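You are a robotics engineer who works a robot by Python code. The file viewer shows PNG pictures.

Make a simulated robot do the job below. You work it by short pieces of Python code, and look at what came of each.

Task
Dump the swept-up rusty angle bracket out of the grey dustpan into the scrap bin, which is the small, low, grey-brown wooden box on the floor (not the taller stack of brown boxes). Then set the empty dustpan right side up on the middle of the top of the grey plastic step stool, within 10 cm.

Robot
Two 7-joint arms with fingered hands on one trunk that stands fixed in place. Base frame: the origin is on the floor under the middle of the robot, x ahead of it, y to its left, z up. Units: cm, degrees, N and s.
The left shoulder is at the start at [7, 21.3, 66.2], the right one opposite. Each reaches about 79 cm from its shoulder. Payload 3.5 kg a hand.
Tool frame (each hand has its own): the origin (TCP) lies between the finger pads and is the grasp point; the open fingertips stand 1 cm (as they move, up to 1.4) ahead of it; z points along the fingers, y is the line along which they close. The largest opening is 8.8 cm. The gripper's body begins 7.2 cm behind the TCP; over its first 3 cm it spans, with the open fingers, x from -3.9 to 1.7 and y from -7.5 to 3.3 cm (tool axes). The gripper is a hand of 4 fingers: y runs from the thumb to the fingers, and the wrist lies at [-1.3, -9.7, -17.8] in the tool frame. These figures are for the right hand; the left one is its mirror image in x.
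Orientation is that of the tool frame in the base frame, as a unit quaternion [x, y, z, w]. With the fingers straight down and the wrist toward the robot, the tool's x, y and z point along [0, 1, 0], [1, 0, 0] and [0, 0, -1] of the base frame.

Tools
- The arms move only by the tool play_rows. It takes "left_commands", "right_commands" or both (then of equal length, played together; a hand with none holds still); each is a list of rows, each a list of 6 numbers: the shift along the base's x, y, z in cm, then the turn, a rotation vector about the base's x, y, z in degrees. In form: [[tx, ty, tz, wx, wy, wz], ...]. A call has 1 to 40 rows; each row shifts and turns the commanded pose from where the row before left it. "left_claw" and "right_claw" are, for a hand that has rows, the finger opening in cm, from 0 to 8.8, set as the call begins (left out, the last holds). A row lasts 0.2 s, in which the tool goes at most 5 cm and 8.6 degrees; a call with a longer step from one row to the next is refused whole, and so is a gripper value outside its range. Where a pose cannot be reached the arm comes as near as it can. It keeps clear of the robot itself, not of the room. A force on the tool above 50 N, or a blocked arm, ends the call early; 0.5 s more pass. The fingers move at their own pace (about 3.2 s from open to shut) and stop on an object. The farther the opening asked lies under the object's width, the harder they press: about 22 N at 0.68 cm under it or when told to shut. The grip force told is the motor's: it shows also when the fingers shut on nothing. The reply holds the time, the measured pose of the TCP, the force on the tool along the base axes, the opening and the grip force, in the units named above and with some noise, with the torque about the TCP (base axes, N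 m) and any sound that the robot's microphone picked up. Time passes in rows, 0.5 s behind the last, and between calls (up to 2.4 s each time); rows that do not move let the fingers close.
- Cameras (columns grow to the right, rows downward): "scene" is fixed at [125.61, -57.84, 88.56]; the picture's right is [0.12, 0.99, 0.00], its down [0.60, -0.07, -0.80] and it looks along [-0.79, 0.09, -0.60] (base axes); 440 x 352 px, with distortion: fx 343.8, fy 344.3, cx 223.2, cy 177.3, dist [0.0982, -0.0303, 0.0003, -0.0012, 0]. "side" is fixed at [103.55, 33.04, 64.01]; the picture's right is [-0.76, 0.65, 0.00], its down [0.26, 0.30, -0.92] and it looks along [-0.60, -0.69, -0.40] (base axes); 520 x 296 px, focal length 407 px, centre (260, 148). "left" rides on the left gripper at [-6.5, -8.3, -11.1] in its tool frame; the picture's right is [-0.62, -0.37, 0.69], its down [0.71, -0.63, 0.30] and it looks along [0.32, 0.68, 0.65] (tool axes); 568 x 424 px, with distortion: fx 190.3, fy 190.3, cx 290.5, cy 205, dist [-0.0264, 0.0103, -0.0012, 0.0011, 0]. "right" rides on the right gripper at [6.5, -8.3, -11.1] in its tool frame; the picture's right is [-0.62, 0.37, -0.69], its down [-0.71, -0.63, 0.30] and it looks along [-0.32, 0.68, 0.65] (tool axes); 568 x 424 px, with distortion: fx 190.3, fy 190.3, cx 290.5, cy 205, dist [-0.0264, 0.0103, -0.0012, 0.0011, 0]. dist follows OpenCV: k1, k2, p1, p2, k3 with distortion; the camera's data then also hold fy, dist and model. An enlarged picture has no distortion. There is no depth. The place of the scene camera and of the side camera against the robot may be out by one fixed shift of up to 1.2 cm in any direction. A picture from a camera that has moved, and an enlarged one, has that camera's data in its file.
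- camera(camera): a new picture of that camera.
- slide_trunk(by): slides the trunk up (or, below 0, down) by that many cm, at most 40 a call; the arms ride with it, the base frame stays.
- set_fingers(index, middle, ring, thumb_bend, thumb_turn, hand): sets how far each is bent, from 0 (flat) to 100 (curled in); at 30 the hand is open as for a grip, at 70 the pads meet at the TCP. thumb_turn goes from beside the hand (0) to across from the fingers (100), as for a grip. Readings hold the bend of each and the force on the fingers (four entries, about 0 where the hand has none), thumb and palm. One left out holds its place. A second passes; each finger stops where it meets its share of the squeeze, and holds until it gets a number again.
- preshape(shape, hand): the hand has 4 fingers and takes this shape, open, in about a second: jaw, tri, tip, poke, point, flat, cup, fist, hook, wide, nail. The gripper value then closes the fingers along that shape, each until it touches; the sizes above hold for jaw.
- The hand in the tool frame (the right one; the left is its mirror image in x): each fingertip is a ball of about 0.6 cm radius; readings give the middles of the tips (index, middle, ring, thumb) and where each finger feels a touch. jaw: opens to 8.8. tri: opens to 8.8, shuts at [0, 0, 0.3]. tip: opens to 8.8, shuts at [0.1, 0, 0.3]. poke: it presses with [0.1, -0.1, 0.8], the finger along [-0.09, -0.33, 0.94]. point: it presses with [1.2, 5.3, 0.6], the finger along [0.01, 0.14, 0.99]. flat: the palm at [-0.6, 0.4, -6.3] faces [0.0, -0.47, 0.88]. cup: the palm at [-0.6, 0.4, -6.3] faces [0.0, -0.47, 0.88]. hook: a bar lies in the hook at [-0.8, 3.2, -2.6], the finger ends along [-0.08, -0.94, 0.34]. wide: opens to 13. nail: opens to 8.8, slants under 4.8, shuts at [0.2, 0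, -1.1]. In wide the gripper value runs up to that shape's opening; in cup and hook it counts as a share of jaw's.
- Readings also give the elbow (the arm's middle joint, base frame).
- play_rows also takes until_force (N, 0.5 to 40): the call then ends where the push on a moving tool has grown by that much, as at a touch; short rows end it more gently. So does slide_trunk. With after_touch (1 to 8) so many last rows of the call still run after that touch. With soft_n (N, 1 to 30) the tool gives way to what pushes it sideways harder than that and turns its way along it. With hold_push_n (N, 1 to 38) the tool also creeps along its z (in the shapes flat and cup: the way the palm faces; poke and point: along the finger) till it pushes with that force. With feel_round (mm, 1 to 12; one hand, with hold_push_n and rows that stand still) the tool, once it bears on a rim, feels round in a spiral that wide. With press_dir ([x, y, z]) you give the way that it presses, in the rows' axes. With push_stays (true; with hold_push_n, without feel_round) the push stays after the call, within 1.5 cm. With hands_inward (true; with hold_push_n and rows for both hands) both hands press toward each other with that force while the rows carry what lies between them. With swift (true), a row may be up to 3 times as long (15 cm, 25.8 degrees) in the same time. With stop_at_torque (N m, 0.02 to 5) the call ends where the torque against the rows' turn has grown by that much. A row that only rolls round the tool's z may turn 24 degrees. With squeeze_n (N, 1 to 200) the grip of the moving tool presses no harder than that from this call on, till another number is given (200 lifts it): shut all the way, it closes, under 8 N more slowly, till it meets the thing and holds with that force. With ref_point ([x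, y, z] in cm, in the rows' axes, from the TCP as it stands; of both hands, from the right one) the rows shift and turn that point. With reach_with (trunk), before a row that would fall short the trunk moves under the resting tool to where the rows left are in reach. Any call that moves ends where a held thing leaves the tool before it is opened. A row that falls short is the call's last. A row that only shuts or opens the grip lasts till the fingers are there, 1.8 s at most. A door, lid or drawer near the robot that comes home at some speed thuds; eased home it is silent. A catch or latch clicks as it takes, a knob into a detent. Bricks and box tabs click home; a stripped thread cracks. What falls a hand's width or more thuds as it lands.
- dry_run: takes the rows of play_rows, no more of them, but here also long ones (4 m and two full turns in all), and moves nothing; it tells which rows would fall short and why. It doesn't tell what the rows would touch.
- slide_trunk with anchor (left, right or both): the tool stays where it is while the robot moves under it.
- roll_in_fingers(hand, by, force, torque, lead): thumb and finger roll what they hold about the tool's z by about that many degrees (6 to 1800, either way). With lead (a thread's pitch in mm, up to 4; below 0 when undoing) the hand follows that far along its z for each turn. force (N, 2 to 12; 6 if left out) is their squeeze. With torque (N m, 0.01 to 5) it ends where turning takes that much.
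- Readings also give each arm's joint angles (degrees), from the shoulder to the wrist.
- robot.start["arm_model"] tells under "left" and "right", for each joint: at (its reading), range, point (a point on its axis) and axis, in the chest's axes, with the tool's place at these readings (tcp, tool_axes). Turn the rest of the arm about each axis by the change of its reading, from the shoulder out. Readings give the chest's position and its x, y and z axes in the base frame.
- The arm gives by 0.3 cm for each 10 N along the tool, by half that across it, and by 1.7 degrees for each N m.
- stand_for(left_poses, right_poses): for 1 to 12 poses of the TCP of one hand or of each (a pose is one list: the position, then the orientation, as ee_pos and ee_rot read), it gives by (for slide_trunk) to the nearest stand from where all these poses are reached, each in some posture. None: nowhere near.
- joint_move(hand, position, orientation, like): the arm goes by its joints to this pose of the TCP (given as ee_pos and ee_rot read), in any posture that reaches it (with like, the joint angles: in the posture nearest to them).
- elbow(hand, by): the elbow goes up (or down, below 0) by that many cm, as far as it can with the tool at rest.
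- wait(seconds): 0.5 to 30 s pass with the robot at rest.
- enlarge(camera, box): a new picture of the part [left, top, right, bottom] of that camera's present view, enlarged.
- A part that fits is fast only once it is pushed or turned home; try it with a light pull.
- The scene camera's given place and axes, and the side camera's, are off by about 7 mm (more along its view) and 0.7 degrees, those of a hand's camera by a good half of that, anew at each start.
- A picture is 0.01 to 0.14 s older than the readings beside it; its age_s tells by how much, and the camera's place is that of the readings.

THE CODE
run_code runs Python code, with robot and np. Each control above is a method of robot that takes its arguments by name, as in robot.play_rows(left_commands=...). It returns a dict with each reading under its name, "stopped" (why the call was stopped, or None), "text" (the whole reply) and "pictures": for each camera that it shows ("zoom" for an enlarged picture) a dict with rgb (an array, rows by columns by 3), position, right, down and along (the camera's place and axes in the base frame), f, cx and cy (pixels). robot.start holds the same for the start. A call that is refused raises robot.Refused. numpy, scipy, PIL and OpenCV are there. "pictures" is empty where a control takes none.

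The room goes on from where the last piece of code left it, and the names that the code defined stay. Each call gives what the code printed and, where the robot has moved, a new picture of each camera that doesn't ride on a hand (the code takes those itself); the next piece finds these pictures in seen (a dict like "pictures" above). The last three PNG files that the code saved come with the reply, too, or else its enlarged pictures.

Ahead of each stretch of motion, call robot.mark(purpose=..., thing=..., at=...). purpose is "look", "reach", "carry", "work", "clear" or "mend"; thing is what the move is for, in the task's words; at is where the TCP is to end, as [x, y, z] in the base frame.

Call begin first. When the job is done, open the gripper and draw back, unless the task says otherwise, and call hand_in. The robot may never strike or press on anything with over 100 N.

Request:
begin()

```text
The code runs in /workdir/runs/start0.
time: 0.0
left_ee_pos: [46.19, -7.89, 45.59]
left_ee_rot: [0.707, 0.707, 0.001, -0.001]
left_wrist_force: [-0.6, -0.1, -0.5]
left_ft_torque: [-0.03, 0.01, 0.02]
left_grip_width: 8.76
left_grip_force: 0.0
left_shape: jaw
left_bend: [30.0, 30.0, 30.0, 30.0, 97.0]
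left_finger forces: [0.0, 0.1, 0.0, 0.1, 0.1, 0.0]
left_fingertips: [[-0.51, 4.96, 0.24], [0.83, 5.03, 0.38], [2.32, 4.95, 0.04], [-0.04, -5.02, 0.11]]
left_joint angles: [120.2, -10.9, 67.0, 98.4, 69.4, 9.8, 18.9]
left_elbow: [32.23, 13.21, 79.44]
right_ee_pos: [28.81, -38.21, 37.69]
right_ee_rot: [0.707, 0.707, 0.0, -0.001]
right_wrist_force: [-0.7, -0.4, 0.2]
right_ft_torque: [-0.01, -0.03, 0.01]
right_grip_width: 8.76
right_grip_force: 0.1
right_shape: jaw
right_bend: [30.0, 30.0, 30.0, 30.0, 97.0]
right_finger forces: [0.2, 0.0, 0.1, 0.1, 0.1, 0.0]
right_fingertips: [[0.54, 4.9, 0.15], [-0.87, 4.98, 0.3], [-2.29, 5.02, 0.04], [0.01, -5.02, 0.12]]
right_joint angles: [132.7, 31.9, -59.9, 143.1, -64.8, 22.7, -78.7]
right_elbow: [25.65, -39.0, 81.14]
trunk travel left (down, up): [-22.5, 61.5]
chest position: [0.08, -0.1, 66.12]
chest axes: [[1.0, 0.0002, -0.0026], [-0.0002, 1.0, 0.0019], [0.0026, -0.0019, 1.0]]
at 0 s; pictures: scene, side
```

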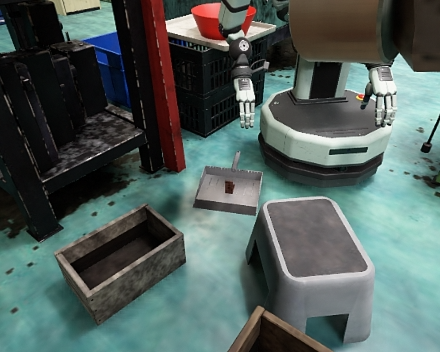

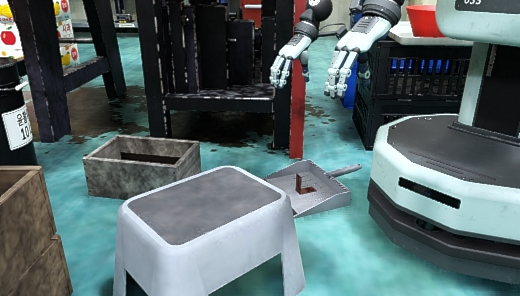

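```python
import numpy as np, cv2
from PIL import Image
print(robot.start.keys())
print(robot.start['arm_model'])
for k,v in robot.start['pictures'].items():
    print(k,{a:(b if a!='rgb' else b.shape) for a,b in v.items()})
z1=robot.enlarge(camera='scene',box=[180,140,280,220])
z2=robot.enlarge(camera='side',box=[255,145,375,225])
z1=z1['pictures']['zoom']; z2=z2['pictures']['zoom']
for v in (z1,z2): print({a:(b if a!='rgb' else b.shape) for a,b in v.items()})
```

```text
dict_keys(['stopped', 'text', 'time', 'left_ee_pos', 'left_ee_rot', 'left_wrist_force', 'left_ft_torque', 'left_grip_width', 'left_grip_force', 'left_shape', 'left_bend', 'left_finger forces', 'left_fingertips', 'left_joint angles', 'left_elbow', 'right_ee_pos', 'right_ee_rot', 'right_wrist_force', 'right_ft_torque', 'right_grip_width', 'right_grip_force', 'right_shape', 'right_bend', 'right_finger forces', 'right_fingertips', 'right_joint angles', 'right_elbow', 'trunk travel left (down, up)', 'chest position', 'chest axes', 'pictures', 'arm_model'])
{'left': {'at': [120.18, -10.91, 66.99, 98.35, 69.42, 9.82, 18.91], 'range': [[-66.0, 170.0], [-23.0, 147.0], [-147.0, 147.0], [2.0, 144.0], [-84.0, 84.0], [-115.0, 115.0], [-172.0, 172.0]], 'point': [[6.83, 14.66, 0.01], [6.83, 21.41, -0.01], [14.33, 19.75, 4.39], [31.98, 13.24, 13.41], [32.72, -6.91, 3.76], [36.11, -6.52, -2.61], [39.44, -6.53, -6.99]], 'axis': [[0.0, -1.0, 0.0019], [-0.5049, 0.0016, 0.8631], [-0.8475, 0.1883, -0.4962], [0.5286, 0.3825, -0.7578], [0.8454, -0.3177, 0.4294], [-0.2575, -0.9467, -0.1936], [-0.6053, 0.0019, 0.796]], 'slides': [False, False, False, False, False, False, False], 'tcp': [45.88, -7.83, -20.35], 'tool_axes': [[-0.0004, 1.0, -0.0027], [1.0, 0.0005, 0.0044], [0.0044, -0.0027, -1.0]]}, 'right': {'at': [132.7, 31.95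, -59.94, 143.14, -64.85, 22.67, -78.71], 'range': [[-66.0, 170.0], [-23.0, 147.0], [-147.0, 147.0], [2.0, 144.0], [-84.0, 84.0], [-115.0, 115.0], [-172.0, 172.0]], 'point': [[6.83, -14.42, 0.06], [6.83, -21.17, 0.07], [12.34, -25.84, 5.19], [25.2, -38.87, 15.17], [15.33, -41.91, -4.64], [18.93, -39.19, -10.29], [22.26, -39.2, -14.67]], 'axis': [[0.0, -1.0, 0.0019], [0.68, -0.0014, -0.7332], [0.6222, -0.528, 0.578], [0.7829, 0.4242, -0.4552], [-0.377, 0.9054, 0.1952], [-0.7807, -0.1973, -0.5929], [0.6051, -0.0021, -0.7961]], 'slides': [False, False, False, False, False, False, False], 'tcp': [28.69, -37.98, -28.04], 'tool_axes': [[0.0, 1.0, -0.0026], [1.0, 0.0, 0.0042], [0.0042, -0.0026, -1.0]]}}
scene {'position': array([125.61, -57.84,  88.56]), 'right': array([0.1167, 0.9932, 0.    ]), 'down': array([ 0.5996, -0.0705, -0.7972]), 'along': array([-0.7917,  0.093 , -0.6038]), 'f': 343.8, 'cx': 223.2, 'cy': 177.3, 'fy': 344.3, 'dist': array([ 0.0982, -0.0303,  0.0003, -0.0012,  0.    ]), 'model': 'radial', 'age_s': 0.093, 'rgb': (352, 440, 3)}
right {'position': array([ 20.45, -31.6 ,  48.96]), 'right': array([ 0.369 , -0.6205,  0.692 ]), 'down': array([-0.6305, -0.7141, -0.3041]), 'along': array([ 0.6829, -0.3242, -0.6547]), 'f': 190.3, 'cx': 290.5, 'cy': 205.0, 'fy': 190.3, 'dist': array([-0.0264,  0.0103, -0.0012,  0.0011,  0.    ]), 'model': 'radial', 'age_s': 0.03, 'rgb': (424, 568, 3)}
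left {'position': array([ 37.75, -14.53,  56.54]), 'right': array([-0.367 , -0.6205, -0.693 ]), 'down': array([-0.6318,  0.713 , -0.3039]), 'along': array([ 0.6827,  0.3264, -0.6538]), 'f': 190.3, 'cx': 290.5, 'cy': 205.0, 'fy': 190.3, 'dist': array([-0.0264,  0.0103, -0.0012,  0.0011,  0.    ]), 'model': 'radial', 'age_s': 0.04, 'rgb': (424, 568, 3)}
side {'position': array([103.55,  33.04,  64.01]), 'right': array([-0.757 ,  0.6534,  0.    ]), 'down': array([ 0.2597,  0.3009, -0.9176]), 'along': array([-0.5996, -0.6946, -0.3975]), 'f': 406.6, 'cx': 260.0, 'cy': 148.0, 'age_s': 0.094, 'rgb': (296, 520, 3)}
{'position': array([125.61, -57.84,  88.56]), 'right': array([0.1167, 0.9932, 0.    ]), 'down': array([ 0.5996, -0.0705, -0.7972]), 'along': array([-0.7917,  0.093 , -0.6038]), 'f': 1511.8, 'cx': 190.0, 'cy': 163.6, 'age_s': 0.093, 'rgb': (351, 440, 3)}
{'position': array([103.55,  33.04,  64.01]), 'right': array([-0.757 ,  0.6534,  0.    ]), 'down': array([ 0.2597,  0.3009, -0.9176]), 'along': array([-0.5996, -0.6946, -0.3975]), 'f': 1504.5, 'cx': 56.5, 'cy': 11.1, 'age_s': 0.094, 'rgb': (296, 520, 3)}
at 0 s; pictures: 002_zoom.png, 003_zoom.png
```

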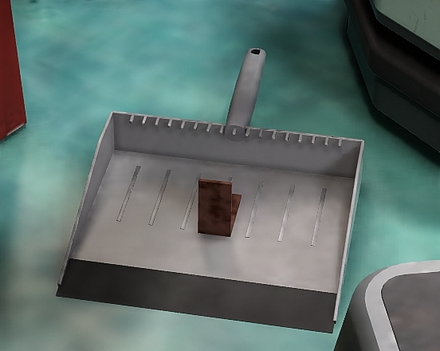

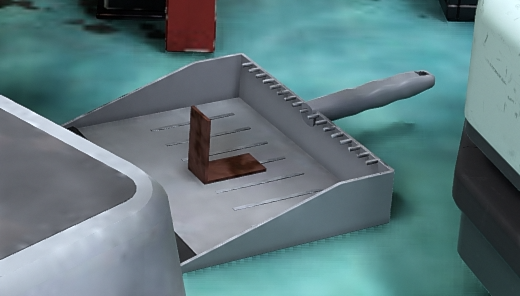

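```python
P0=robot.start['pictures']
def save(p,name,s=2):
    im=Image.fromarray(np.asarray(p['rgb']).astype(np.uint8)); im=im.resize((im.width*s,im.height*s),Image.LANCZOS); im.save(name)
save(P0['right'],'r.png');save(P0['left'],'l.png');save(P0['scene'],'s.png',3)
```

```text
at 0 s; pictures: r.png, l.png, s.png
```

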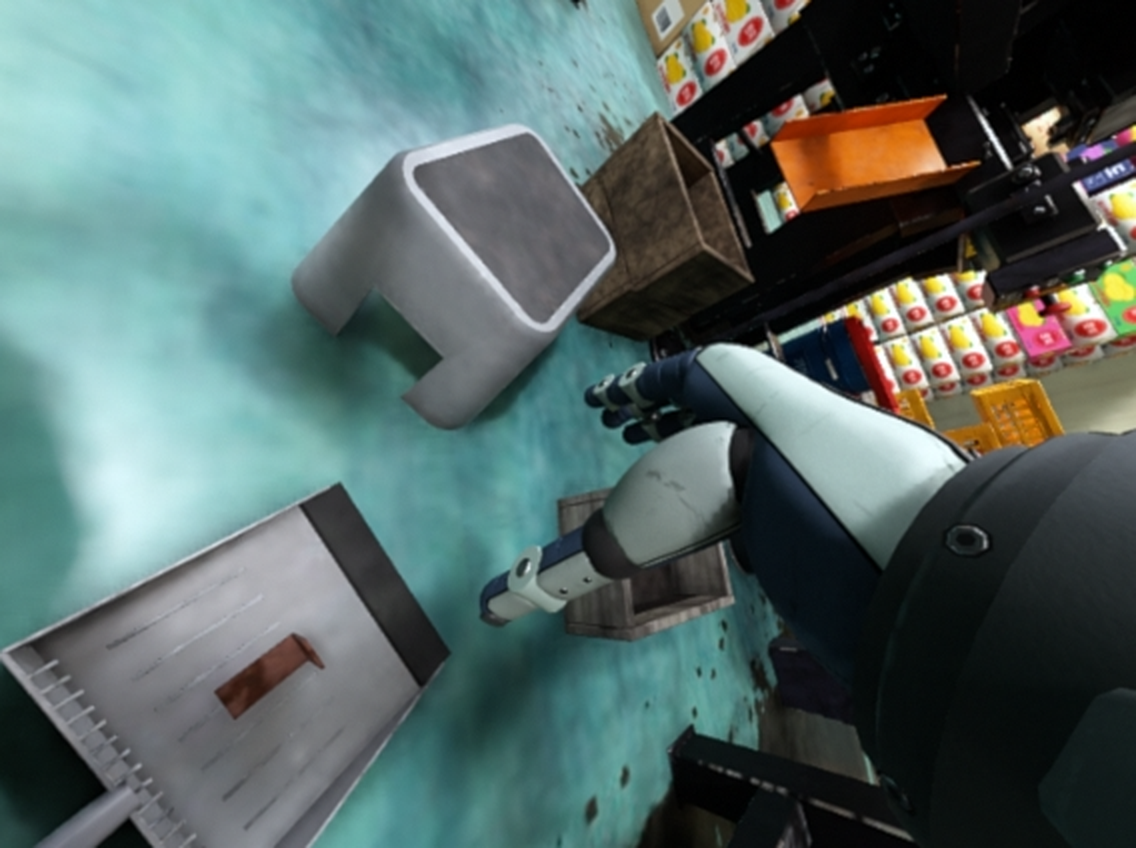

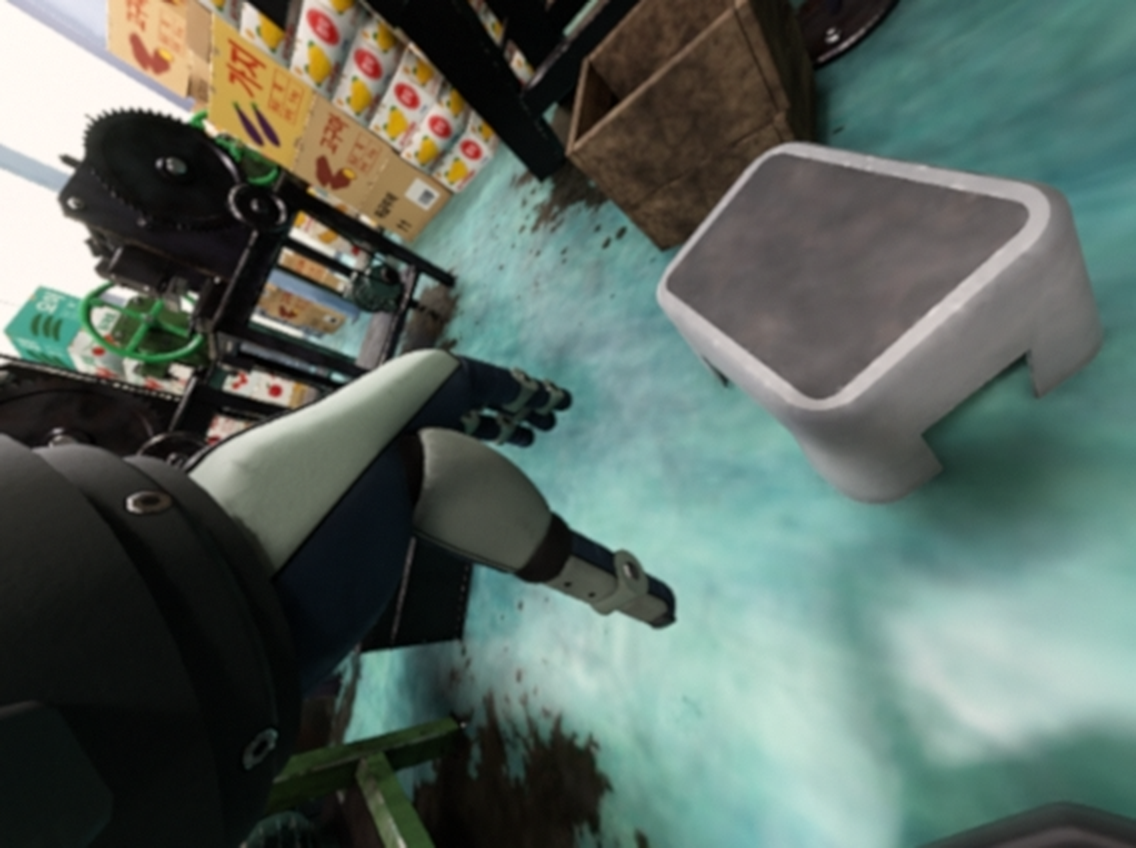

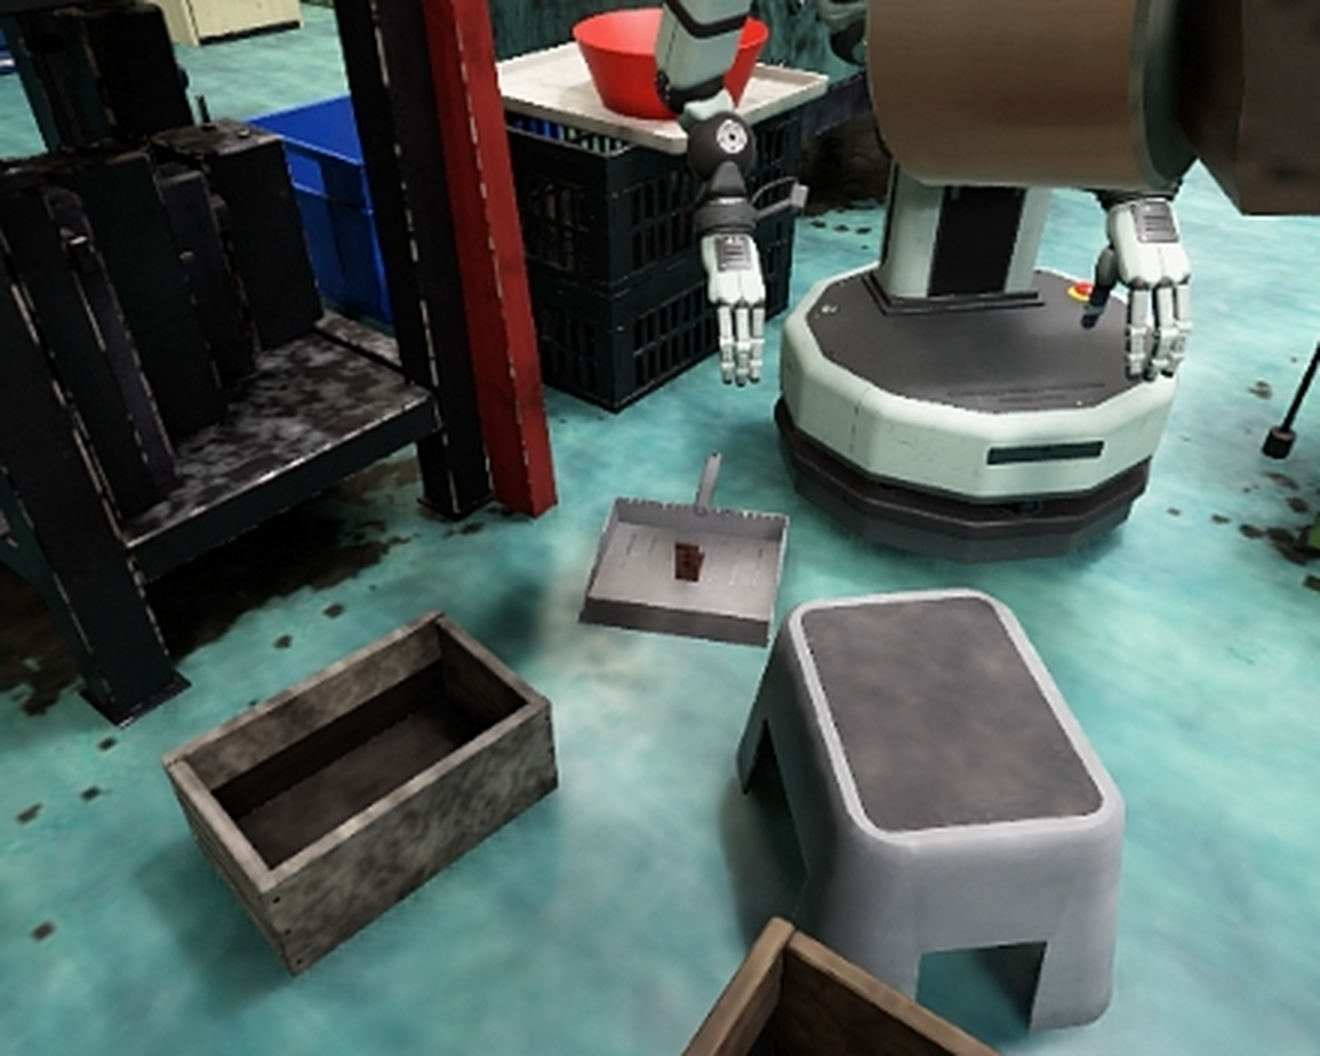

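```python
from scipy.spatial.transform import Rotation as Rot
def ray(p,u,v):
    f=p['f'];fy=p.get('fy',f)
    if 'dist' in p and p['dist'] is not None:
        K=np.array([[f,0,p['cx']],[0,fy,p['cy']],[0,0,1]])
        x,y=cv2.undistortPoints(np.array([[[u,v]]],float),K,np.array(p['dist'],float))[0,0]
    else: x,y=(u-p['cx'])/f,(v-p['cy'])/fy
    d=x*np.array(p['right'])+y*np.array(p['down'])+np.array(p['along'])
    return np.array(p['position'],float),d/np.linalg.norm(d)
def proj(p,X):
    X=np.atleast_2d(np.array(X,float))-p['position']
    c=np.stack([X@p['right'],X@p['down'],X@p['along']],1)
    f=p['f'];fy=p.get('fy',f)
    K=np.array([[f,0,p['cx']],[0,fy,p['cy']],[0,0,1]])
    d=np.array(p['dist'],float) if 'dist' in p else np.zeros(5)
    return cv2.projectPoints(c,np.zeros(3),np.zeros(3),K,d)[0][:,0]
def onz(p,u,v,z=0):
    o,d=ray(p,u,v);return o+d*(z-o[2])/d[2]
def tri(*obs):
    A=np.zeros((3,3));b=np.zeros(3);R=[]
    for p,u,v in obs:
        o,d=ray(p,u,v);M=np.eye(3)-np.outer(d,d);A+=M;b+=M@o;R.append((o,M))
    X=np.linalg.solve(A,b)
    return X.round(2),[round(float(np.linalg.norm(M@(X-o))),2) for o,M in R]
np.set_printoptions(precision=2,suppress=True)
S=P0['scene'];D=P0['side'];R0=P0['right'];L0=P0['left']
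print('hole',tri((z1,256,52),(z2,423,73)))
print('handle root',tri((z1,238,125),(z2,312,105),(R0,130/2,795/2)))
print('back top far(-y)',tri((z1,112,112),(z2,244,54)))
print('back top near(+y)',tri((z1,364,140),(z2,393,170),(R0,1,654/2)))
print('lip -y',tri((z1,56,295),(R0,451/2,656/2)), onz(z1,56,295),onz(R0,451/2,656/2))
print('lip +y',tri((z1,333,332),(R0,341/2,484/2)), onz(z1,333,332),onz(R0,341/2,484/2))
print('back bottom +y',onz(z2,389,221))
print('bracket top',tri((z1,199,180),(z2,191,106),(R0,325/2,668/2)),tri((z1,232,183),(z2,210,121),(R0,295/2,632/2)))
print('bracket bottom',tri((z1,230,237),(z2,205,183)),tri((z1,241,196),(z2,266,170),(R0,215/2,691/2)))
zs=robot.enlarge(camera='scene',box=[45,195,195,335])['pictures']['zoom']
zd=robot.enlarge(camera='side',box=[70,120,220,210])['pictures']['zoom']
zh=robot.enlarge(camera='side',box=[315,155,370,187])['pictures']['zoom']
```

```text
hole (array([  0.55, -36.53,   6.28]), [0.21, 0.21])
handle root (array([ 10.92, -39.72,   5.14]), [0.12, 0.58, 0.59])
back top far(-y) (array([  7.42, -51.47,   4.97]), [0.24, 0.24])
back top near(+y) (array([ 14.27, -28.37,   4.91]), [0.04, 0.68, 0.65])
lip -y (array([ 26.75, -57.82,  -0.32]), [0.21, 0.21]) [ 26.94 -57.99   0.  ] [ 26.77 -57.43   0.  ]
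lip +y (array([ 34.14, -34.71,  -0.22]), [0.18, 0.18]) [ 34.33 -34.94   0.  ] [ 34.12 -34.52   0.  ]
back bottom +y [ 14.55 -28.86   0.  ]
bracket top (array([ 20.59, -44.66,   6.31]), [0.21, 0.7, 0.66]) (array([ 21.55, -41.34,   6.41]), [0.58, 0.85, 1.24])
bracket bottom (array([ 22.17, -42.05,   0.82]), [0.18, 0.18]) (array([ 15.94, -40.04,   0.48]), [0.19, 0.66, 0.67])
at 0 s; pictures: 004_zoom.png, 005_zoom.png, 006_zoom.png
```

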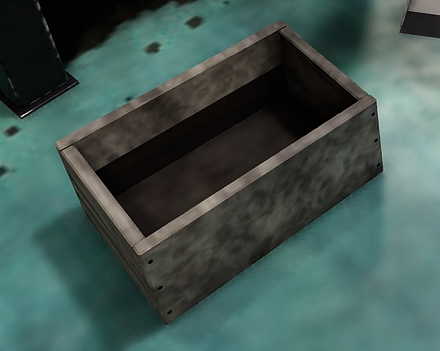

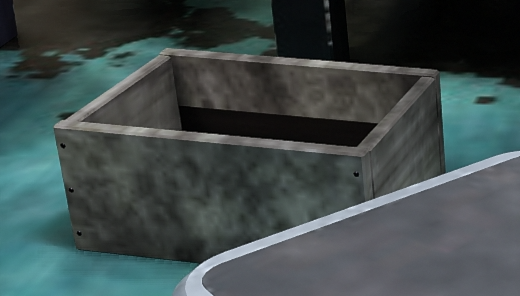

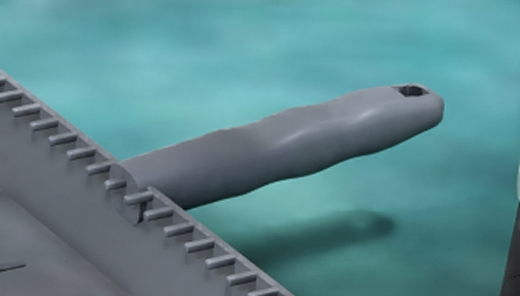

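```python
print('bin A (near scene cam, +x,+y)',tri((zs,139,254),(zd,54,127)))
print('bin B (-x,+y)',tri((zs,376,99),(zd,365,154)))
print('bin C (-x,-y)',tri((zs,281,22),(zd,439,71)))
print('bin D (+x,-y)',tri((zs,56,143),(zd,165,48)))
print('bin A bottom',tri((zs,168,324),(zd,77,249)), onz(zs,168,324),onz(zs,383,172))
# stool top
zs2=robot.enlarge(camera='scene',box=[235,185,385,352])['pictures']['zoom']
zd2=robot.enlarge(camera='side',box=[105,155,315,296])['pictures']['zoom']
zh2=robot.enlarge(camera='scene',box=[218,145,252,177])['pictures']['zoom']
print('red post',onz(S,535/3,517/3),onz(S,557/3,505/3),onz(S,497/3,500/3),onz(D,290,158),onz(D,304,158))
print('black post',onz(S,455/3,520/3),onz(S,122/3,725/3),onz(S,190/3,685/3))
print('crates',onz(S,617/3,412/3),onz(S,545/3,385/3),onz(S,715/3,355/3))
```

```text
bin A (near scene cam, +x,+y) (array([ 71.49, -84.74,  13.19]), [0.39, 0.39])
bin B (-x,+y) (array([ 53.26, -61.23,  13.22]), [0.22, 0.22])
bin C (-x,-y) (array([ 38.05, -73.07,  13.11]), [0.16, 0.16])
bin D (+x,-y) (array([ 56.23, -96.35,  13.48]), [0.37, 0.37])
bin A bottom (array([ 71.53, -84.58,   0.6 ]), [0.41, 0.41]) [ 70.67 -84.86   0.  ] [ 52.89 -61.27   0.  ]
red post [  3.68 -63.12   0.  ] [  1.06 -59.88   0.  ] [ -1.23 -68.61   0.  ] [  4.65 -64.33   0.  ] [  0.67 -60.9    0.  ]
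black post [  3.08 -74.5    0.  ] [  37.73 -108.99    0.  ] [  32.31 -103.25    0.  ]
crates [-24.55 -49.07   0.  ] [-35.11 -60.82   0.  ] [-42.74 -29.68   0.  ]
at 0 s; pictures: 007_zoom.png, 008_zoom.png, 009_zoom.png
```

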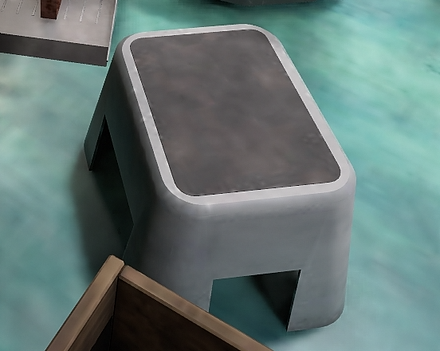

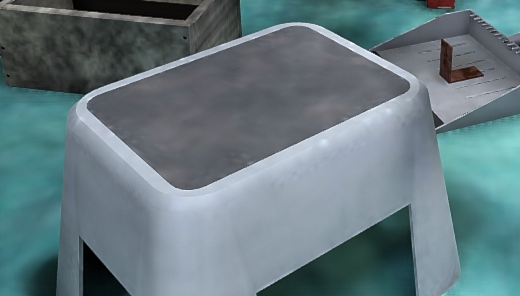

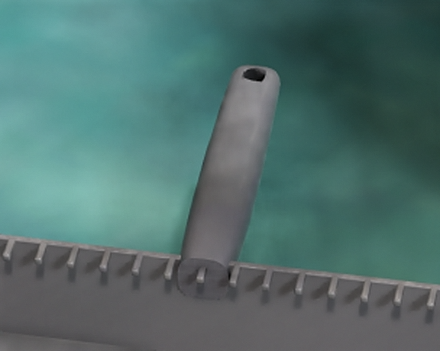

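```python
c=[tri((zs2,128,39),(zd2,299,22)),tri((zs2,260,28),(zd2,419,85)),tri((zs2,346,181),(zd2,184,196)),tri((zs2,180,198),(zd2,80,103))]
for a in c: print(a)
ST=np.mean([a[0] for a in c],0);print(ST)
print(proj(R0,[a[0] for a in c])*2, proj(L0,[a[0] for a in c])*2)
print('hole',tri((zh2,254,73),(zh,410,90)))
print('root disc',tri((zh2,202,280),(zh,124,194)))
# widths
for p,a,b,X in ((zh2,(193,200),(253,205),[7,-38.5,5]),(zh2,(224,100),(277,105),[2,-37,5.5]),(zh,(240,130),(258,188),[7,-38.5,5]),(zh,(370,88),(388,147),[2,-37,5.5])):
    d=(np.array(X)-p['position'])@p['along'];print(np.hypot(a[0]-b[0],a[1]-b[1])/p['f']*d)
print('base', [onz(S,u/3,v/3,0) for u,v in ((795,490),(845,537),(960,560),(1075,553),(1130,520))])
print('base top',tri((S,985/3,450/3),(D,459,201)),tri((S,1103/3,443/3),(D,399,177)))
print('box corner',tri((S,781/3,920/3),(D,42,167),(L0,568/2,152/2)))
zb=robot.enlarge(camera='scene',box=[200,60,350,200])['pictures']['zoom']
zb2=robot.enlarge(camera='side',box=[260,0,520,148*1.6])['pictures']['zoom']
```

```text
(array([ 52.83, -36.88,  22.4 ]), [0.17, 0.17])
(array([ 52.3 , -18.24,  22.18]), [0.06, 0.06])
(array([ 78.27, -17.99,  22.1 ]), [0.08, 0.08])
(array([ 78.48, -36.76,  22.14]), [0.19, 0.19])
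[ 65.47 -27.47  22.21]
[[551.91 330.92]
 [418.96 178.45]
 [540.45 137.71]
 [620.1  250.43]] [[1058.82  184.15]
 [ 832.64  392.9 ]
 [ 667.27  273.76]
 [ 779.6   137.57]]
hole (array([  0.59, -36.6 ,   6.34]), [0.29, 0.29])
root disc (array([ 11.61, -40.21,   4.46]), [0.23, 0.23])
2.3305624028757803
2.114183021148066
2.115728024982734
2.1778464561758923
base [array([  1.36, -24.29,   0.  ]), array([ 13.55, -19.78,   0.  ]), array([20.4 , -5.59,  0.  ]), array([20.69, 10.32,  0.  ]), array([14.33, 21.09,  0.  ])]
base top (array([10.34, -0.58, 11.75]), [0.69, 0.69]) (array([38.35, -1.63, 28.84]), [0.68, 0.68])
box corner (array([ 92.32, -34.4 ,  34.43]), [12.89, 0.99, 13.08])
at 0 s; pictures: 010_zoom.png, 011_zoom.png
```

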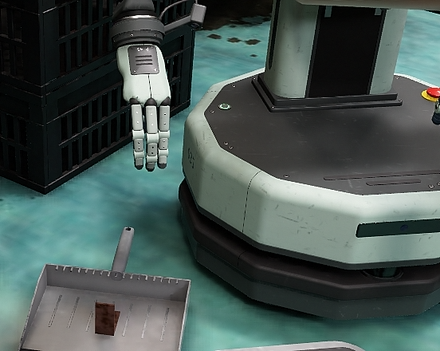

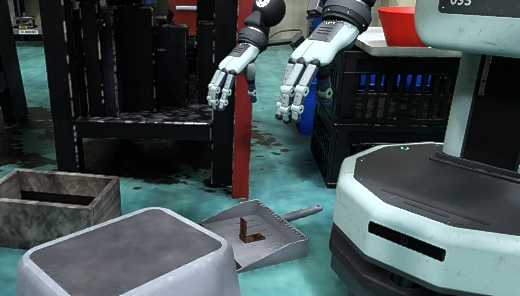

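```python
AM=robot.start['arm_model']['right']
q0=np.array(AM['at']);PT=np.array(AM['point']);AX=np.array(AM['axis']);AX/=np.linalg.norm(AX,axis=1)[:,None]
RNG=np.array(AM['range']);T0=np.array(AM['tcp']);TA=np.array(AM['tool_axes']).T
CH=np.array(robot.start['chest position']);CA=np.array(robot.start['chest axes']).T
def fk(q,cz=66.12):
    R=np.eye(3);t=np.zeros(3);pts=[]
    for i in range(7):
        pts.append(R@PT[i]+t)
        Ri=Rot.from_rotvec(AX[i]*np.radians(q[i]-q0[i])).as_matrix()
        t=t+R@(PT[i]-Ri@PT[i]);R=R@Ri
    c=np.array([CH[0],CH[1],cz])
    return CA@(R@T0+t)+c,CA@R@TA,np.array(pts)@CA.T+c
print(fk(q0))
print('base',tri((S,987/3,452/3),(D,399,177)),tri((S,1103/3,443/3),(D,460,201)),tri((zb,224,106),(zb2,405,148)))
print([onz(zb,u,v,20.5) for u,v in ((203,113),(217,147),(277,178),(355,193))])
print([onz(zb,u,v,17) for u,v in ((183,125),(197,157),(250,190))])
a=robot.enlarge(camera='side',box=[255,0,355,100])['pictures']['zoom']
b=robot.enlarge(camera='side',box=[315,0,415,105])['pictures']['zoom']
c_=robot.enlarge(camera='scene',box=[215,25,285,135])['pictures']['zoom']
```

```text
(array([ 28.7 , -38.02,  37.93]), array([[-0.,  1.,  0.],
       [ 1.,  0., -0.],
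       [-0.,  0., -1.]]), array([[  6.91, -14.52,  66.13],
       [  6.91, -21.27,  66.13],
       [ 12.44, -25.95,  71.23],
       [ 25.33, -38.99,  81.15],
       [ 15.41, -42.  ,  61.36],
       [ 18.99, -39.27,  55.71],
       [ 22.31, -39.27,  51.32]]))
base (array([26.5 , -8.23, 21.53]), [0.01, 0.01]) (array([26.71,  5.7 , 21.72]), [0.06, 0.06]) (array([ -6.56, -19.7 ,  25.09]), [0.18, 0.18])
[array([-14.17, -21.21,  20.5 ]), array([ -1.24, -21.73,  20.5 ]), array([ 10.  , -14.78,  20.5 ]), array([15.87, -4.26, 20.5 ])]
[array([-16.88, -24.06,  17.  ]), array([ -4.59, -24.12,  17.  ]), array([  7.33, -18.  ,  17.  ])]
at 0 s; pictures: 012_zoom.png, 013_zoom.png, 014_zoom.png
```

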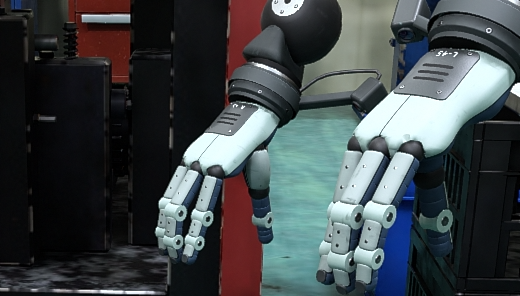

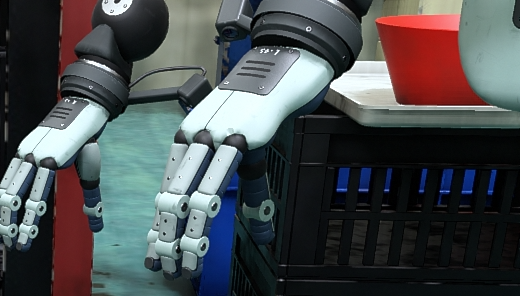

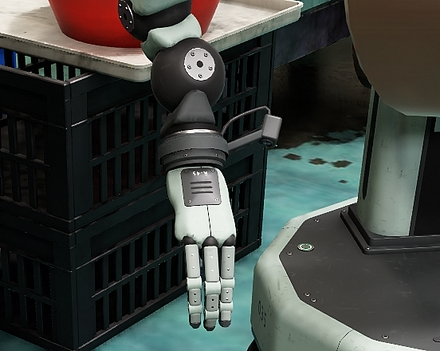

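```python
def onplane(p,u,v,X0,n):
    o,d=ray(p,u,v);n=np.array(n,float);return o+d*((np.array(X0)-o)@n)/(d@n)
p0=np.array(robot.start['right_ee_pos']);Rr0=Rot.from_quat(robot.start['right_ee_rot']).as_matrix()
for nm,(u,v),xt in (('mcp top',(215,171),1.0),('pip',(213,214),1.7),('dip',(207,243),1.5),('tip',(190,257),0.5),('th ip',(268,219),0.9),('th tip',(265,237),0)):
    X=onplane(a,u,v,p0+Rr0[:,0]*xt,Rr0[:,0]);print(nm,Rr0.T@(X-p0))
for nm,A_,B_ in (('mcp',(215,171),(229,241)),('pip',(213,214),(235,283)),('dip',(207,243),(233,305)),('tip',(190,257),(225,322))):
    X,e=tri((a,*A_),(c_,*B_));print(nm,Rr0.T@(X-p0),e)
for nm,(u,v),xt in (('mcp',(690,365),1.2),('pip',(634,374),1.7),('dip',(603,386),1.5),('tip',(594,397),0.5),('thip',(524,566),0.9),('thtip',(494,608),0)):
    X=onplane(R0,u/2,v/2,p0+Rr0[:,0]*xt,Rr0[:,0]);print('handcam',nm,Rr0.T@(X-p0))
tips=np.array(robot.start['right_fingertips'])@Rr0.T+p0
print(proj(a,tips),proj(c_,tips),proj(R0,tips)*2)
print('tray corner',tri((S,655/3,150/3),(b,327,113)), tri((S,826/3,78/3),(b,520,125)))
print('post top', [onplane(S,u/3,v/3,[1.06,-59.9,0],[1,0,0]) for u,v in ((557,505),(520,250),(487,0))])
```

```text
mcp top [ 1.    4.55 -7.23]
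pip [ 1.7   5.34 -3.93]
dip [ 1.5   5.75 -1.53]
tip [ 0.5   6.71 -0.31]
th ip [ 0.9  -2.2  -2.21]
th tip [-0.   -2.9  -0.34]
mcp [ 0.13  3.63 -7.07] [0.09, 0.09]
pip [ 0.74  4.47 -3.51] [0.13, 0.13]
dip [ 0.59  4.83 -1.25] [0.04, 0.04]
tip [-0.31  5.9  -0.07] [0.06, 0.06]
handcam mcp [ 1.2   2.83 -5.82]
handcam pip [ 1.7   3.01 -3.68]
handcam dip [ 1.5   3.71 -1.61]
handcam tip [0.5  5.29 0.54]
handcam thip [ 0.9  -4.37 -1.64]
handcam thtip [-0.   -5.19  0.32]
[[205.85 258.84]
 [193.56 257.47]
 [181.84 251.37]
 [281.2  238.33]] [[231.79 319.2 ]
 [217.07 321.89]
 [202.3  320.52]
 [208.29 271.84]] [[596.48 398.66]
 [611.89 418.99]
 [632.41 436.65]
 [500.13 602.68]]
tray corner (array([-18.3 , -42.97,  43.73]), [0.38, 0.38]) (array([-19.09, -20.08,  48.34]), [3.74, 3.74])
post top [array([  1.06, -59.88,  -0.  ]), array([  1.06, -61.76,  38.75]), array([  1.06, -62.62,  65.8 ])]
at 0 s; pictures: none, as the robot has not moved
```

```python
from scipy.optimize import least_squares
def ik(p,R,cz,qi,w=0.002):
    def f(q):
        t,Rq,_=fk(q,cz)
        return np.r_[t-p,Rot.from_matrix(Rq@R.T).as_rotvec()*30,w*(q-qi)]
    r=least_squares(f,np.clip(qi,RNG[:,0]+2.1,RNG[:,1]-2.1),bounds=(RNG[:,0]+2,RNG[:,1]-2),max_nfev=60)
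    return r.x,np.linalg.norm(r.fun[:6])
def grip_in_pan(rho=12,back=26.0,hz=4.9,slope=7,ht=np.array([-0.9,-0.3,-5.3])):
    s=np.radians(slope);r=np.radians(rho)
    x=np.array([-np.cos(s),0,np.sin(s)]);y0=np.array([0,1.,0]);z0=np.cross(x,y0)
    R=np.stack([x,np.cos(r)*y0-np.sin(r)*z0,np.cos(r)*z0+np.sin(r)*y0],1)
    return np.array([-back,0,hz])-R@ht,R
def panR(head,tilt=0,roll=0): return Rot.from_euler('ZYX',[head,tilt,roll],degrees=True).as_matrix()
def tool_for(lip,head,tilt,G,roll=0):
    Rp=panR(head,tilt,roll);return np.array(lip)+Rp@G[0],Rp@G[1]
for rho in (0,12,25):
  G=grip_in_pan(rho)
  for cz in (50,58):
    p,R=tool_for([30.3,-46,0],-17.5,0,G)
    q,e=ik(p,R,cz,np.array([40,40,-60,80,-40,0,-60.]))
    print(rho,cz,p,q,round(e,2),'elbow',fk(q,cz)[2][3],'j5',fk(q,cz)[2][4],'wr',fk(q,cz)[2][5])
G=grip_in_pan(12)
BC=np.array([54.3,-78.3,13.2]);bu=np.array([np.cos(np.radians(-52.2)),np.sin(np.radians(-52.2)),0]);bv=np.array([-bu[1],bu[0],0])
for head in (-52,-80,-100,-120,-142):
  for tilt in (0,35,50,65):
    hd=panR(head)[:,0]
    lip=BC-7*bu-3*hd+[0,0,3]
    p,R=tool_for(lip,head,tilt,G)
    q,e=ik(p,R,44,np.array([70,40,-60,30,0,0,-60.]))
    print(head,tilt,p,q,round(e,2),fk(q,44)[2][5])
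```

```text
0 50 [  4.13 -37.43  -0.25] [  49.83   45.73  -25.3    90.06  -82.     -1.59 -129.35] 0.0 elbow [ 20.3  -43.25  35.3 ] j5 [  3.73 -51.92  23.07] wr [  4.47 -47.7   17.25]
0 58 [  4.13 -37.43  -0.25] [  31.27   39.04  -16.41   62.62  -82.      7.67 -110.99] 0.0 elbow [ 16.17 -40.48  37.43] j5 [  4.59 -52.54  22.62] wr [  4.47 -47.7   17.25]
12 50 [  4.48 -36.39  -0.07] [  41.32   55.93   -7.51   77.97  -82.    -18.71 -124.94] 0.0 elbow [ 15.47 -45.91  35.94] j5 [  1.04 -53.63  20.73] wr [  3.49 -49.9   15.04]
12 58 [  4.48 -36.39  -0.07] [  13.14   48.94   19.25   42.4   -82.    -18.93 -105.96] 0.01 elbow [  8.83 -42.88  37.82] j5 [  0.52 -53.92  20.26] wr [  3.49 -49.89  15.05]
25 50 [  4.86 -35.35   0.37] [  14.72   63.93   35.18   61.98  -82.    -42.65 -115.51] 0.01 elbow [  8.31 -47.03  35.42] j5 [ -2.24 -54.07  17.03] wr [  2.55 -51.7   12.16]
25 58 [  4.86 -35.35   0.37] [ -13.9    50.96   93.44   37.22  -53.38  -70.72 -125.08] 0.01 elbow [  2.08 -42.36  37.76] j5 [ -2.28 -50.45  17.39] wr [  2.55 -51.7   12.16]
-52 0 [ 32.32 -47.86  16.13] [125.05  51.95 -56.8   87.77 -82.   -22.08 -69.19] 0.0 [ 23.86 -58.43  31.24]
-52 35 [ 35.36 -51.75  31.92] [168.    77.45 -23.2   57.73 -29.98 -94.64 -37.27] 0.01 [ 31.9  -68.71  42.51]
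-52 50 [ 38.34 -55.56  37.23] [ 120.64   73.55   33.34   32.58    0.04 -113.    -45.44] 2.43 [ 34.84 -72.26  44.74]
-52 65 [ 42.06 -60.33  41.11] [ 109.62   74.66   55.21   29.6     0.01 -113.    -25.64] 9.23 [ 34.96 -72.49  44.98]
-80 0 [ 46.08 -42.47  16.13] [130.2   38.79 -36.74 103.41 -51.68   6.97 -51.31] 0.0 [ 33.66 -47.84  31.24]
-80 35 [ 46.94 -47.33  31.92] [153.81  61.02 -30.26  73.12 -50.82 -46.08 -11.32] 0.0 [ 35.92 -60.68  42.52]
-80 50 [ 47.78 -52.1   37.23] [138.51  77.06  22.84  51.92  -0.91 -76.35 -29.59] 0.0 [ 37.17 -67.76  44.56]
-80 65 [ 48.83 -58.05  41.11] [  94.53   65.48   73.84   11.26    0.06 -100.92  -17.21] 2.79 [ 36.46 -72.53  44.72]
-100 0 [ 56.68 -42.96  16.13] [125.25  33.84 -16.18  92.78 -21.85  15.92 -23.33] 0.0 [ 43.17 -43.75  31.24]
-100 35 [ 55.83 -47.82  31.92] [146.26  54.49 -20.06  76.21 -35.36 -23.93  -5.56] 0.0 [ 40.91 -56.59  42.52]
-100 50 [ 54.99 -52.58  37.23] [143.82  71.55   6.28  60.   -19.72 -47.72  -6.75] 0.0 [ 39.66 -63.68  44.56]
-100 65 [ 53.94 -58.54  41.11] [  84.49   52.83  -95.64   11.     25.71   93.02 -170.  ] 0.28 [ 38.17 -70.76  44.68]
-120 0 [ 66.48 -47.04  16.13] [110.04  28.38  -0.13  63.78   3.78   5.41   0.63] 0.0 [ 53.51 -43.16  31.25]
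-120 35 [ 64.01 -51.31  31.92] [133.47  50.87  -2.39  67.19 -16.14 -11.2    4.05] 0.0 [ 46.99 -54.45  42.52]
-120 50 [ 61.59 -55.5   37.23] [136.44  62.44   4.12  59.31 -20.27 -23.94   7.34] 0.0 [ 43.39 -60.68  44.56]
-120 65 [ 58.57 -60.74  41.11] [  76.36   50.91 -113.38   15.97   55.04   62.95 -131.91] 0.0 [ 39.65 -67.16  44.67]
-142 0 [ 74.92 -55.08  16.13] [ 82.    20.93 -27.96  11.22   0.06 -25.63  50.97] 4.54 [ 59.72 -44.82  31.45]
-142 35 [ 71.03 -58.12  31.92] [109.62  41.76  14.99  35.9    2.19 -12.48  19.16] 0.0 [ 54.07 -54.65  42.52]
-142 50 [ 67.22 -61.1   37.23] [  64.24   36.31 -145.     42.78   30.32   47.99 -121.64] 0.0 [ 48.4  -59.08  44.56]
-142 65 [ 62.45 -64.82  41.11] [  63.09   42.7  -134.01   41.33   45.27   43.11 -108.72] 0.0 [ 42.5  -63.69  44.67]
at 0 s; pictures: none, as the robot has not moved
```

```python
def pose(p,R): return [float(x) for x in p]+[float(x) for x in Rot.from_matrix(R).as_quat()]
G=grip_in_pan(10)
for cz in (44,47,50):
    p,R=tool_for([30.3,-46,0],-17.5,0,G)
    for dz in (0,10,20):
        q,e=ik(p+[dz*0.5*(dz>10),0,dz],R,cz,np.array([60,50,-40,90,-60,0,-120.]))
        print(cz,dz,q,round(e,2),'elbow',fk(q,cz)[2][3],'j5',fk(q,cz)[2][4])
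    for head in (-110,-122):
        q=np.array([110,30,0,60,0,0,0.])
        for tilt in (0,35,50,65):
            lip=BC-5*bu-3.5*panR(head)[:,0]+[0,0,3+(6 if tilt==0 else 0)]
            p,R=tool_for(lip,head,tilt,G);q,e=ik(p,R,cz,q);print('   pour',head,tilt,p,q,round(e,2))
    for head in (0,-30):
        p,R=tool_for(ST+12*panR(head)[:,0],head,0,G);q,e=ik(p,R,cz,np.array([110,40,-50,70,-40,0,-60.]));print('   stool',head,p,q,round(e,2))
poses=[pose(*tool_for([30.3,-46,0],-17.5,0,G)),pose(*tool_for(BC-5*bu-3.5*panR(-118)[:,0]+[0,0,3],-118,50,G)),pose(*tool_for(ST+12*panR(0)[:,0],0,0,G))]
print(robot.stand_for(right_poses=poses)['text'])
for ps in poses: print(robot.stand_for(right_poses=[ps])['text'])
```

```text
44 0 [  60.6    56.88  -28.24   96.38  -82.    -20.13 -135.06] 0.0 elbow [ 18.72 -46.72  34.44] j5 [  1.54 -52.85  21.53]
44 10 [  89.09   56.47  -60.21  116.03  -82.    -31.26 -145.88] 0.0 elbow [ 21.1  -47.24  42.35] j5 [  1.69 -51.46  32.14]
44 20 [ 121.     36.97  -80.73  126.37  -82.    -43.77 -129.29] 0.0 elbow [ 25.9  -41.28  54.87] j5 [ 10.17 -50.21  41.75]
   pour -110 0 [ 62.99 -45.61  22.08] [126.62  31.08  -8.09  78.34  -4.46   1.97 -10.08] 0.0
   pour -110 35 [ 61.31 -50.23  31.89] [134.66  55.91  -0.69  65.14 -20.09 -24.16  -4.01] 0.0
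   pour -110 50 [ 59.66 -54.77  37.21] [125.82  65.58  17.56  48.26 -23.95 -42.48   4.11] 0.0
   pour -110 65 [ 57.59 -60.44  41.09] [ 94.12  61.34  73.82  11.42  -0.24 -71.65  -9.68] 0.43
   pour -122 0 [ 68.71 -48.68  22.08] [112.72  27.07  -1.1   54.1    6.13  -8.47   1.85] 0.0
   pour -122 35 [ 66.1  -52.85  31.89] [124.08  51.06   7.75  55.04 -12.74 -18.44   4.6 ] 0.0
   pour -122 50 [ 63.54 -56.94  37.21] [122.44  60.79  17.42  46.   -19.42 -30.57   9.85] 0.0
   pour -122 65 [ 60.34 -62.07  41.09] [ 99.9   65.62  56.73  24.93 -16.5  -50.4    9.17] 0.01
   stool 0 [ 49.95 -26.25  22.09] [112.68  30.15  -4.59  61.98 -70.6  -57.35 -56.14] 0.0
   stool -30 [ 52.63 -18.65  22.09] [124.7   12.23 -18.31  89.91 -59.33 -16.5  -49.31] 0.0
47 0 [  51.98   55.82  -19.54   88.79  -82.    -17.69 -130.79] 0.0 elbow [ 17.67 -46.21  35.15] j5 [  1.52 -53.15  21.35]
47 10 [  80.79   57.28  -50.36  110.95  -82.    -27.4  -143.14] 0.0 elbow [ 20.52 -47.29  42.94] j5 [  1.63 -51.95  31.97]
47 20 [ 114.73   39.75  -74.3   123.67  -82.    -38.77 -129.8 ] 0.0 elbow [ 26.24 -42.26  55.05] j5 [ 10.41 -50.79  41.79]
   pour -110 0 [ 62.99 -45.61  22.08] [121.72  31.63  -6.84  76.61  -5.73   4.48 -10.03] 0.0
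   pour -110 35 [ 61.31 -50.23  31.89] [128.83  56.51   0.91  64.   -23.28 -21.9   -4.01] 0.0
   pour -110 50 [ 59.66 -54.77  37.21] [118.4   66.16  21.04  46.96 -27.75 -40.78   4.6 ] 0.0
   pour -110 65 [ 57.59 -60.44  41.09] [ 88.01  61.38  79.52  11.39  -0.27 -71.02 -12.54] 0.46
   pour -122 0 [ 68.71 -48.68  22.08] [108.02  27.29   0.09  51.83   5.17  -6.61   2.47] 0.0
   pour -122 35 [ 66.1  -52.85  31.89] [118.83  51.41   9.03  53.9  -15.65 -16.21   5.05] 0.0
   pour -122 50 [ 63.54 -56.94  37.21] [116.14  61.19  19.52  44.81 -23.23 -28.57  10.73] 0.0
   pour -122 65 [ 60.34 -62.07  41.09] [ 91.53  65.28  63.95  23.36 -18.18 -50.22   7.76] 0.01
   stool 0 [ 49.95 -26.25  22.09] [107.75  29.67  -4.45  59.41 -70.79 -55.07 -57.86] 0.0
   stool -30 [ 52.63 -18.65  22.09] [119.98  12.53 -17.68  88.14 -59.21 -14.14 -51.11] 0.0
50 0 [  43.41   54.28  -11.38   80.14  -82.    -15.66 -125.93] 0.0 elbow [ 16.38 -45.55  35.89] j5 [  1.51 -53.41  21.18]
50 10 [  72.19   57.49  -40.64  105.2   -82.    -24.   -139.97] 0.0 elbow [ 19.84 -47.15  43.56] j5 [  1.58 -52.37  31.78]
50 20 [ 108.26   42.15  -67.47  120.23  -82.    -34.14 -129.53] 0.0 elbow [ 26.34 -43.04  55.25] j5 [ 10.6  -51.34  41.75]
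   pour -110 0 [ 62.99 -45.61  22.08] [116.44  31.96  -5.47  74.2   -7.03   6.61  -9.76] 0.0
   pour -110 35 [ 61.31 -50.23  31.89] [122.05  56.73   3.08  61.95 -26.73 -19.85  -3.52] 0.0
   pour -110 50 [ 59.66 -54.77  37.21] [109.18  66.18  26.28  44.32 -31.61 -39.54   5.42] 0.0
   pour -110 65 [ 57.59 -60.44  41.09] [ 81.95  61.14  85.21  11.33  -0.24 -70.3  -15.45] 0.62
   pour -122 0 [ 68.71 -48.68  22.08] [102.76  27.3    1.38  48.48   4.18  -5.35   3.24] 0.0
   pour -122 35 [ 66.1  -52.85  31.89] [112.75  51.39  10.71  51.72 -18.7  -14.32   5.91] 0.0
   pour -122 50 [ 63.54 -56.94  37.21] [108.4   61.03  22.7   42.17 -27.22 -26.99  12.11] 0.0
   pour -122 65 [ 60.34 -62.07  41.09] [ 82.66  63.57  73.66  19.85 -17.37 -51.54   3.99] 0.01
   stool 0 [ 49.95 -26.25  22.09] [102.75  29.87  -2.47  56.72 -69.15 -54.19 -60.36] 0.0
   stool -30 [ 52.63 -18.65  22.09] [115.    12.8  -16.98  85.62 -59.25 -11.98 -52.42] 0.0
by: -20.0
by: -20.0
by: -20.0
by: -20.0
at 0 s; pictures: scene, side
```

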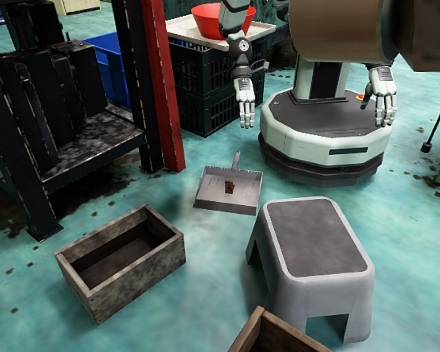

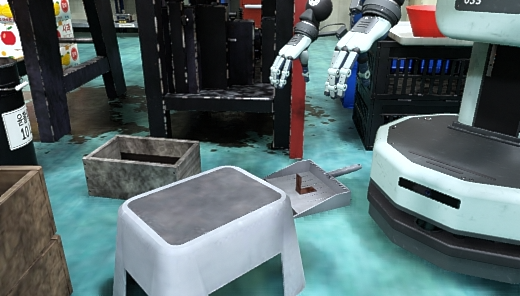

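```python
def cur(r): return np.array(r['right_ee_pos'],float),Rot.from_quat(r['right_ee_rot']).as_matrix()
def show(r):
    print('stopped:',r['stopped'])
    print('\n'.join(l for l in r['text'].split('\n') if not l.startswith('left_') or l.startswith('left_ee_pos')))
def rows_via(poses,p,R,dmax=3.5,amax=7.5):
    rows=[]
    for p1,R1 in poses:
        d=np.array(p1)-p;w=Rot.from_matrix(R1@R.T).as_rotvec(degrees=True)
        n=max(1,int(np.ceil(max(np.linalg.norm(d)/dmax,np.linalg.norm(w)/amax))))
        rows+=[[float(x) for x in np.r_[d/n,w/n]]]*n;p,R=np.array(p1),R1
    return rows
robot.mark(purpose='reach',thing='grey dustpan',at=[4.5,-36.4,0.5])
r=robot.slide_trunk(by=-19)
show(r)
r=robot.preshape(shape='hook',hand='right')
show(r)
h1=robot.camera(camera='right')['pictures']['right'];save(h1,'h1.png')
pg,Rg=tool_for([30.3,-46,0],-17.5,0,G)
p,R=cur(r)
rows=rows_via([(pg+[0,0,11],Rg),(pg,Rg)],p,R)
print(robot.dry_run(right_commands=rows)['text'])
u,v=proj(D,p+[0,0,5])[0]
e1=robot.enlarge(camera='side',box=[int(u-50),int(v-35),int(u+50),int(v+35)])['pictures']['zoom'];save(e1,'e1.png')
```

```text
stopped: None
time: 2.9
left_ee_pos: [46.13, -7.99, 26.54]
right_ee_pos: [28.92, -38.13, 18.96]
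right_ee_rot: [0.707, 0.707, 0.0, -0.001]
right_wrist_force: [-0.7, 0.9, 0.1]
right_ft_torque: [0.01, 0.01, 0.0]
right_grip_width: 8.75
right_grip_force: 0.0
right_shape: jaw
right_bend: [30.0, 30.0, 30.0, 30.0, 97.0]
right_finger forces: [0.1, 0.0, 0.0, 0.0, 0.0, 0.0]
right_fingertips: [[0.54, 4.9, 0.15], [-0.87, 4.98, 0.3], [-2.29, 5.02, 0.04], [0.01, -5.02, 0.12]]
right_joint angles: [132.9, 31.7, -60.0, 143.1, -64.6, 22.5, -78.3]
right_elbow: [25.53, -38.98, 62.57]
trunk travel left (down, up): [-3.5, 80.5]
chest position: [0.11, -0.09, 47.05]
chest axes: [[1.0, 0.0, -0.0026], [0.0, 1.0, 0.0019], [0.0026, -0.0019, 1.0]]
stopped: None
time: 4.5
left_ee_pos: [46.12, -8.0, 26.49]
right_ee_pos: [28.91, -38.14, 18.92]
right_ee_rot: [0.707, 0.707, 0.0, -0.001]
right_wrist_force: [-0.2, -0.1, 0.3]
right_ft_torque: [-0.03, 0.01, 0.0]
right_grip_width: 4.0
right_grip_force: 0.1
right_shape: hook
right_bend: [56.0, 48.0, 55.0, 35.0, 14.0]
right_finger forces: [0.0, 0.0, 0.0, 0.0, 0.1, 0.1]
right_fingertips: [[0.64, 2.92, -1.18], [-0.94, 3.3, -0.67], [-2.38, 2.86, -1.32], [4.17, 4.11, -3.46]]
right_joint angles: [132.9, 31.8, -59.9, 143.1, -64.6, 22.5, -78.3]
right_elbow: [25.28, -39.27, 62.25]
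trunk travel left (down, up): [-3.5, 80.5]
chest position: [0.11, -0.09, 47.05]
chest axes: [[1.0, 0.0, -0.0026], [0.0, 1.0, 0.0019], [0.0026, -0.0019, 1.0]]
every row is in reach
right fingertips at the last pose, as now bent (base frame): [[4.7, -33.7, 1.7], [6.3, -33.7, 1.1], [7.6, -34.8, 1.4], [1.9, -32.1, 4.5]]
at 5 s; pictures: scene, side, h1.png, e1.png
```

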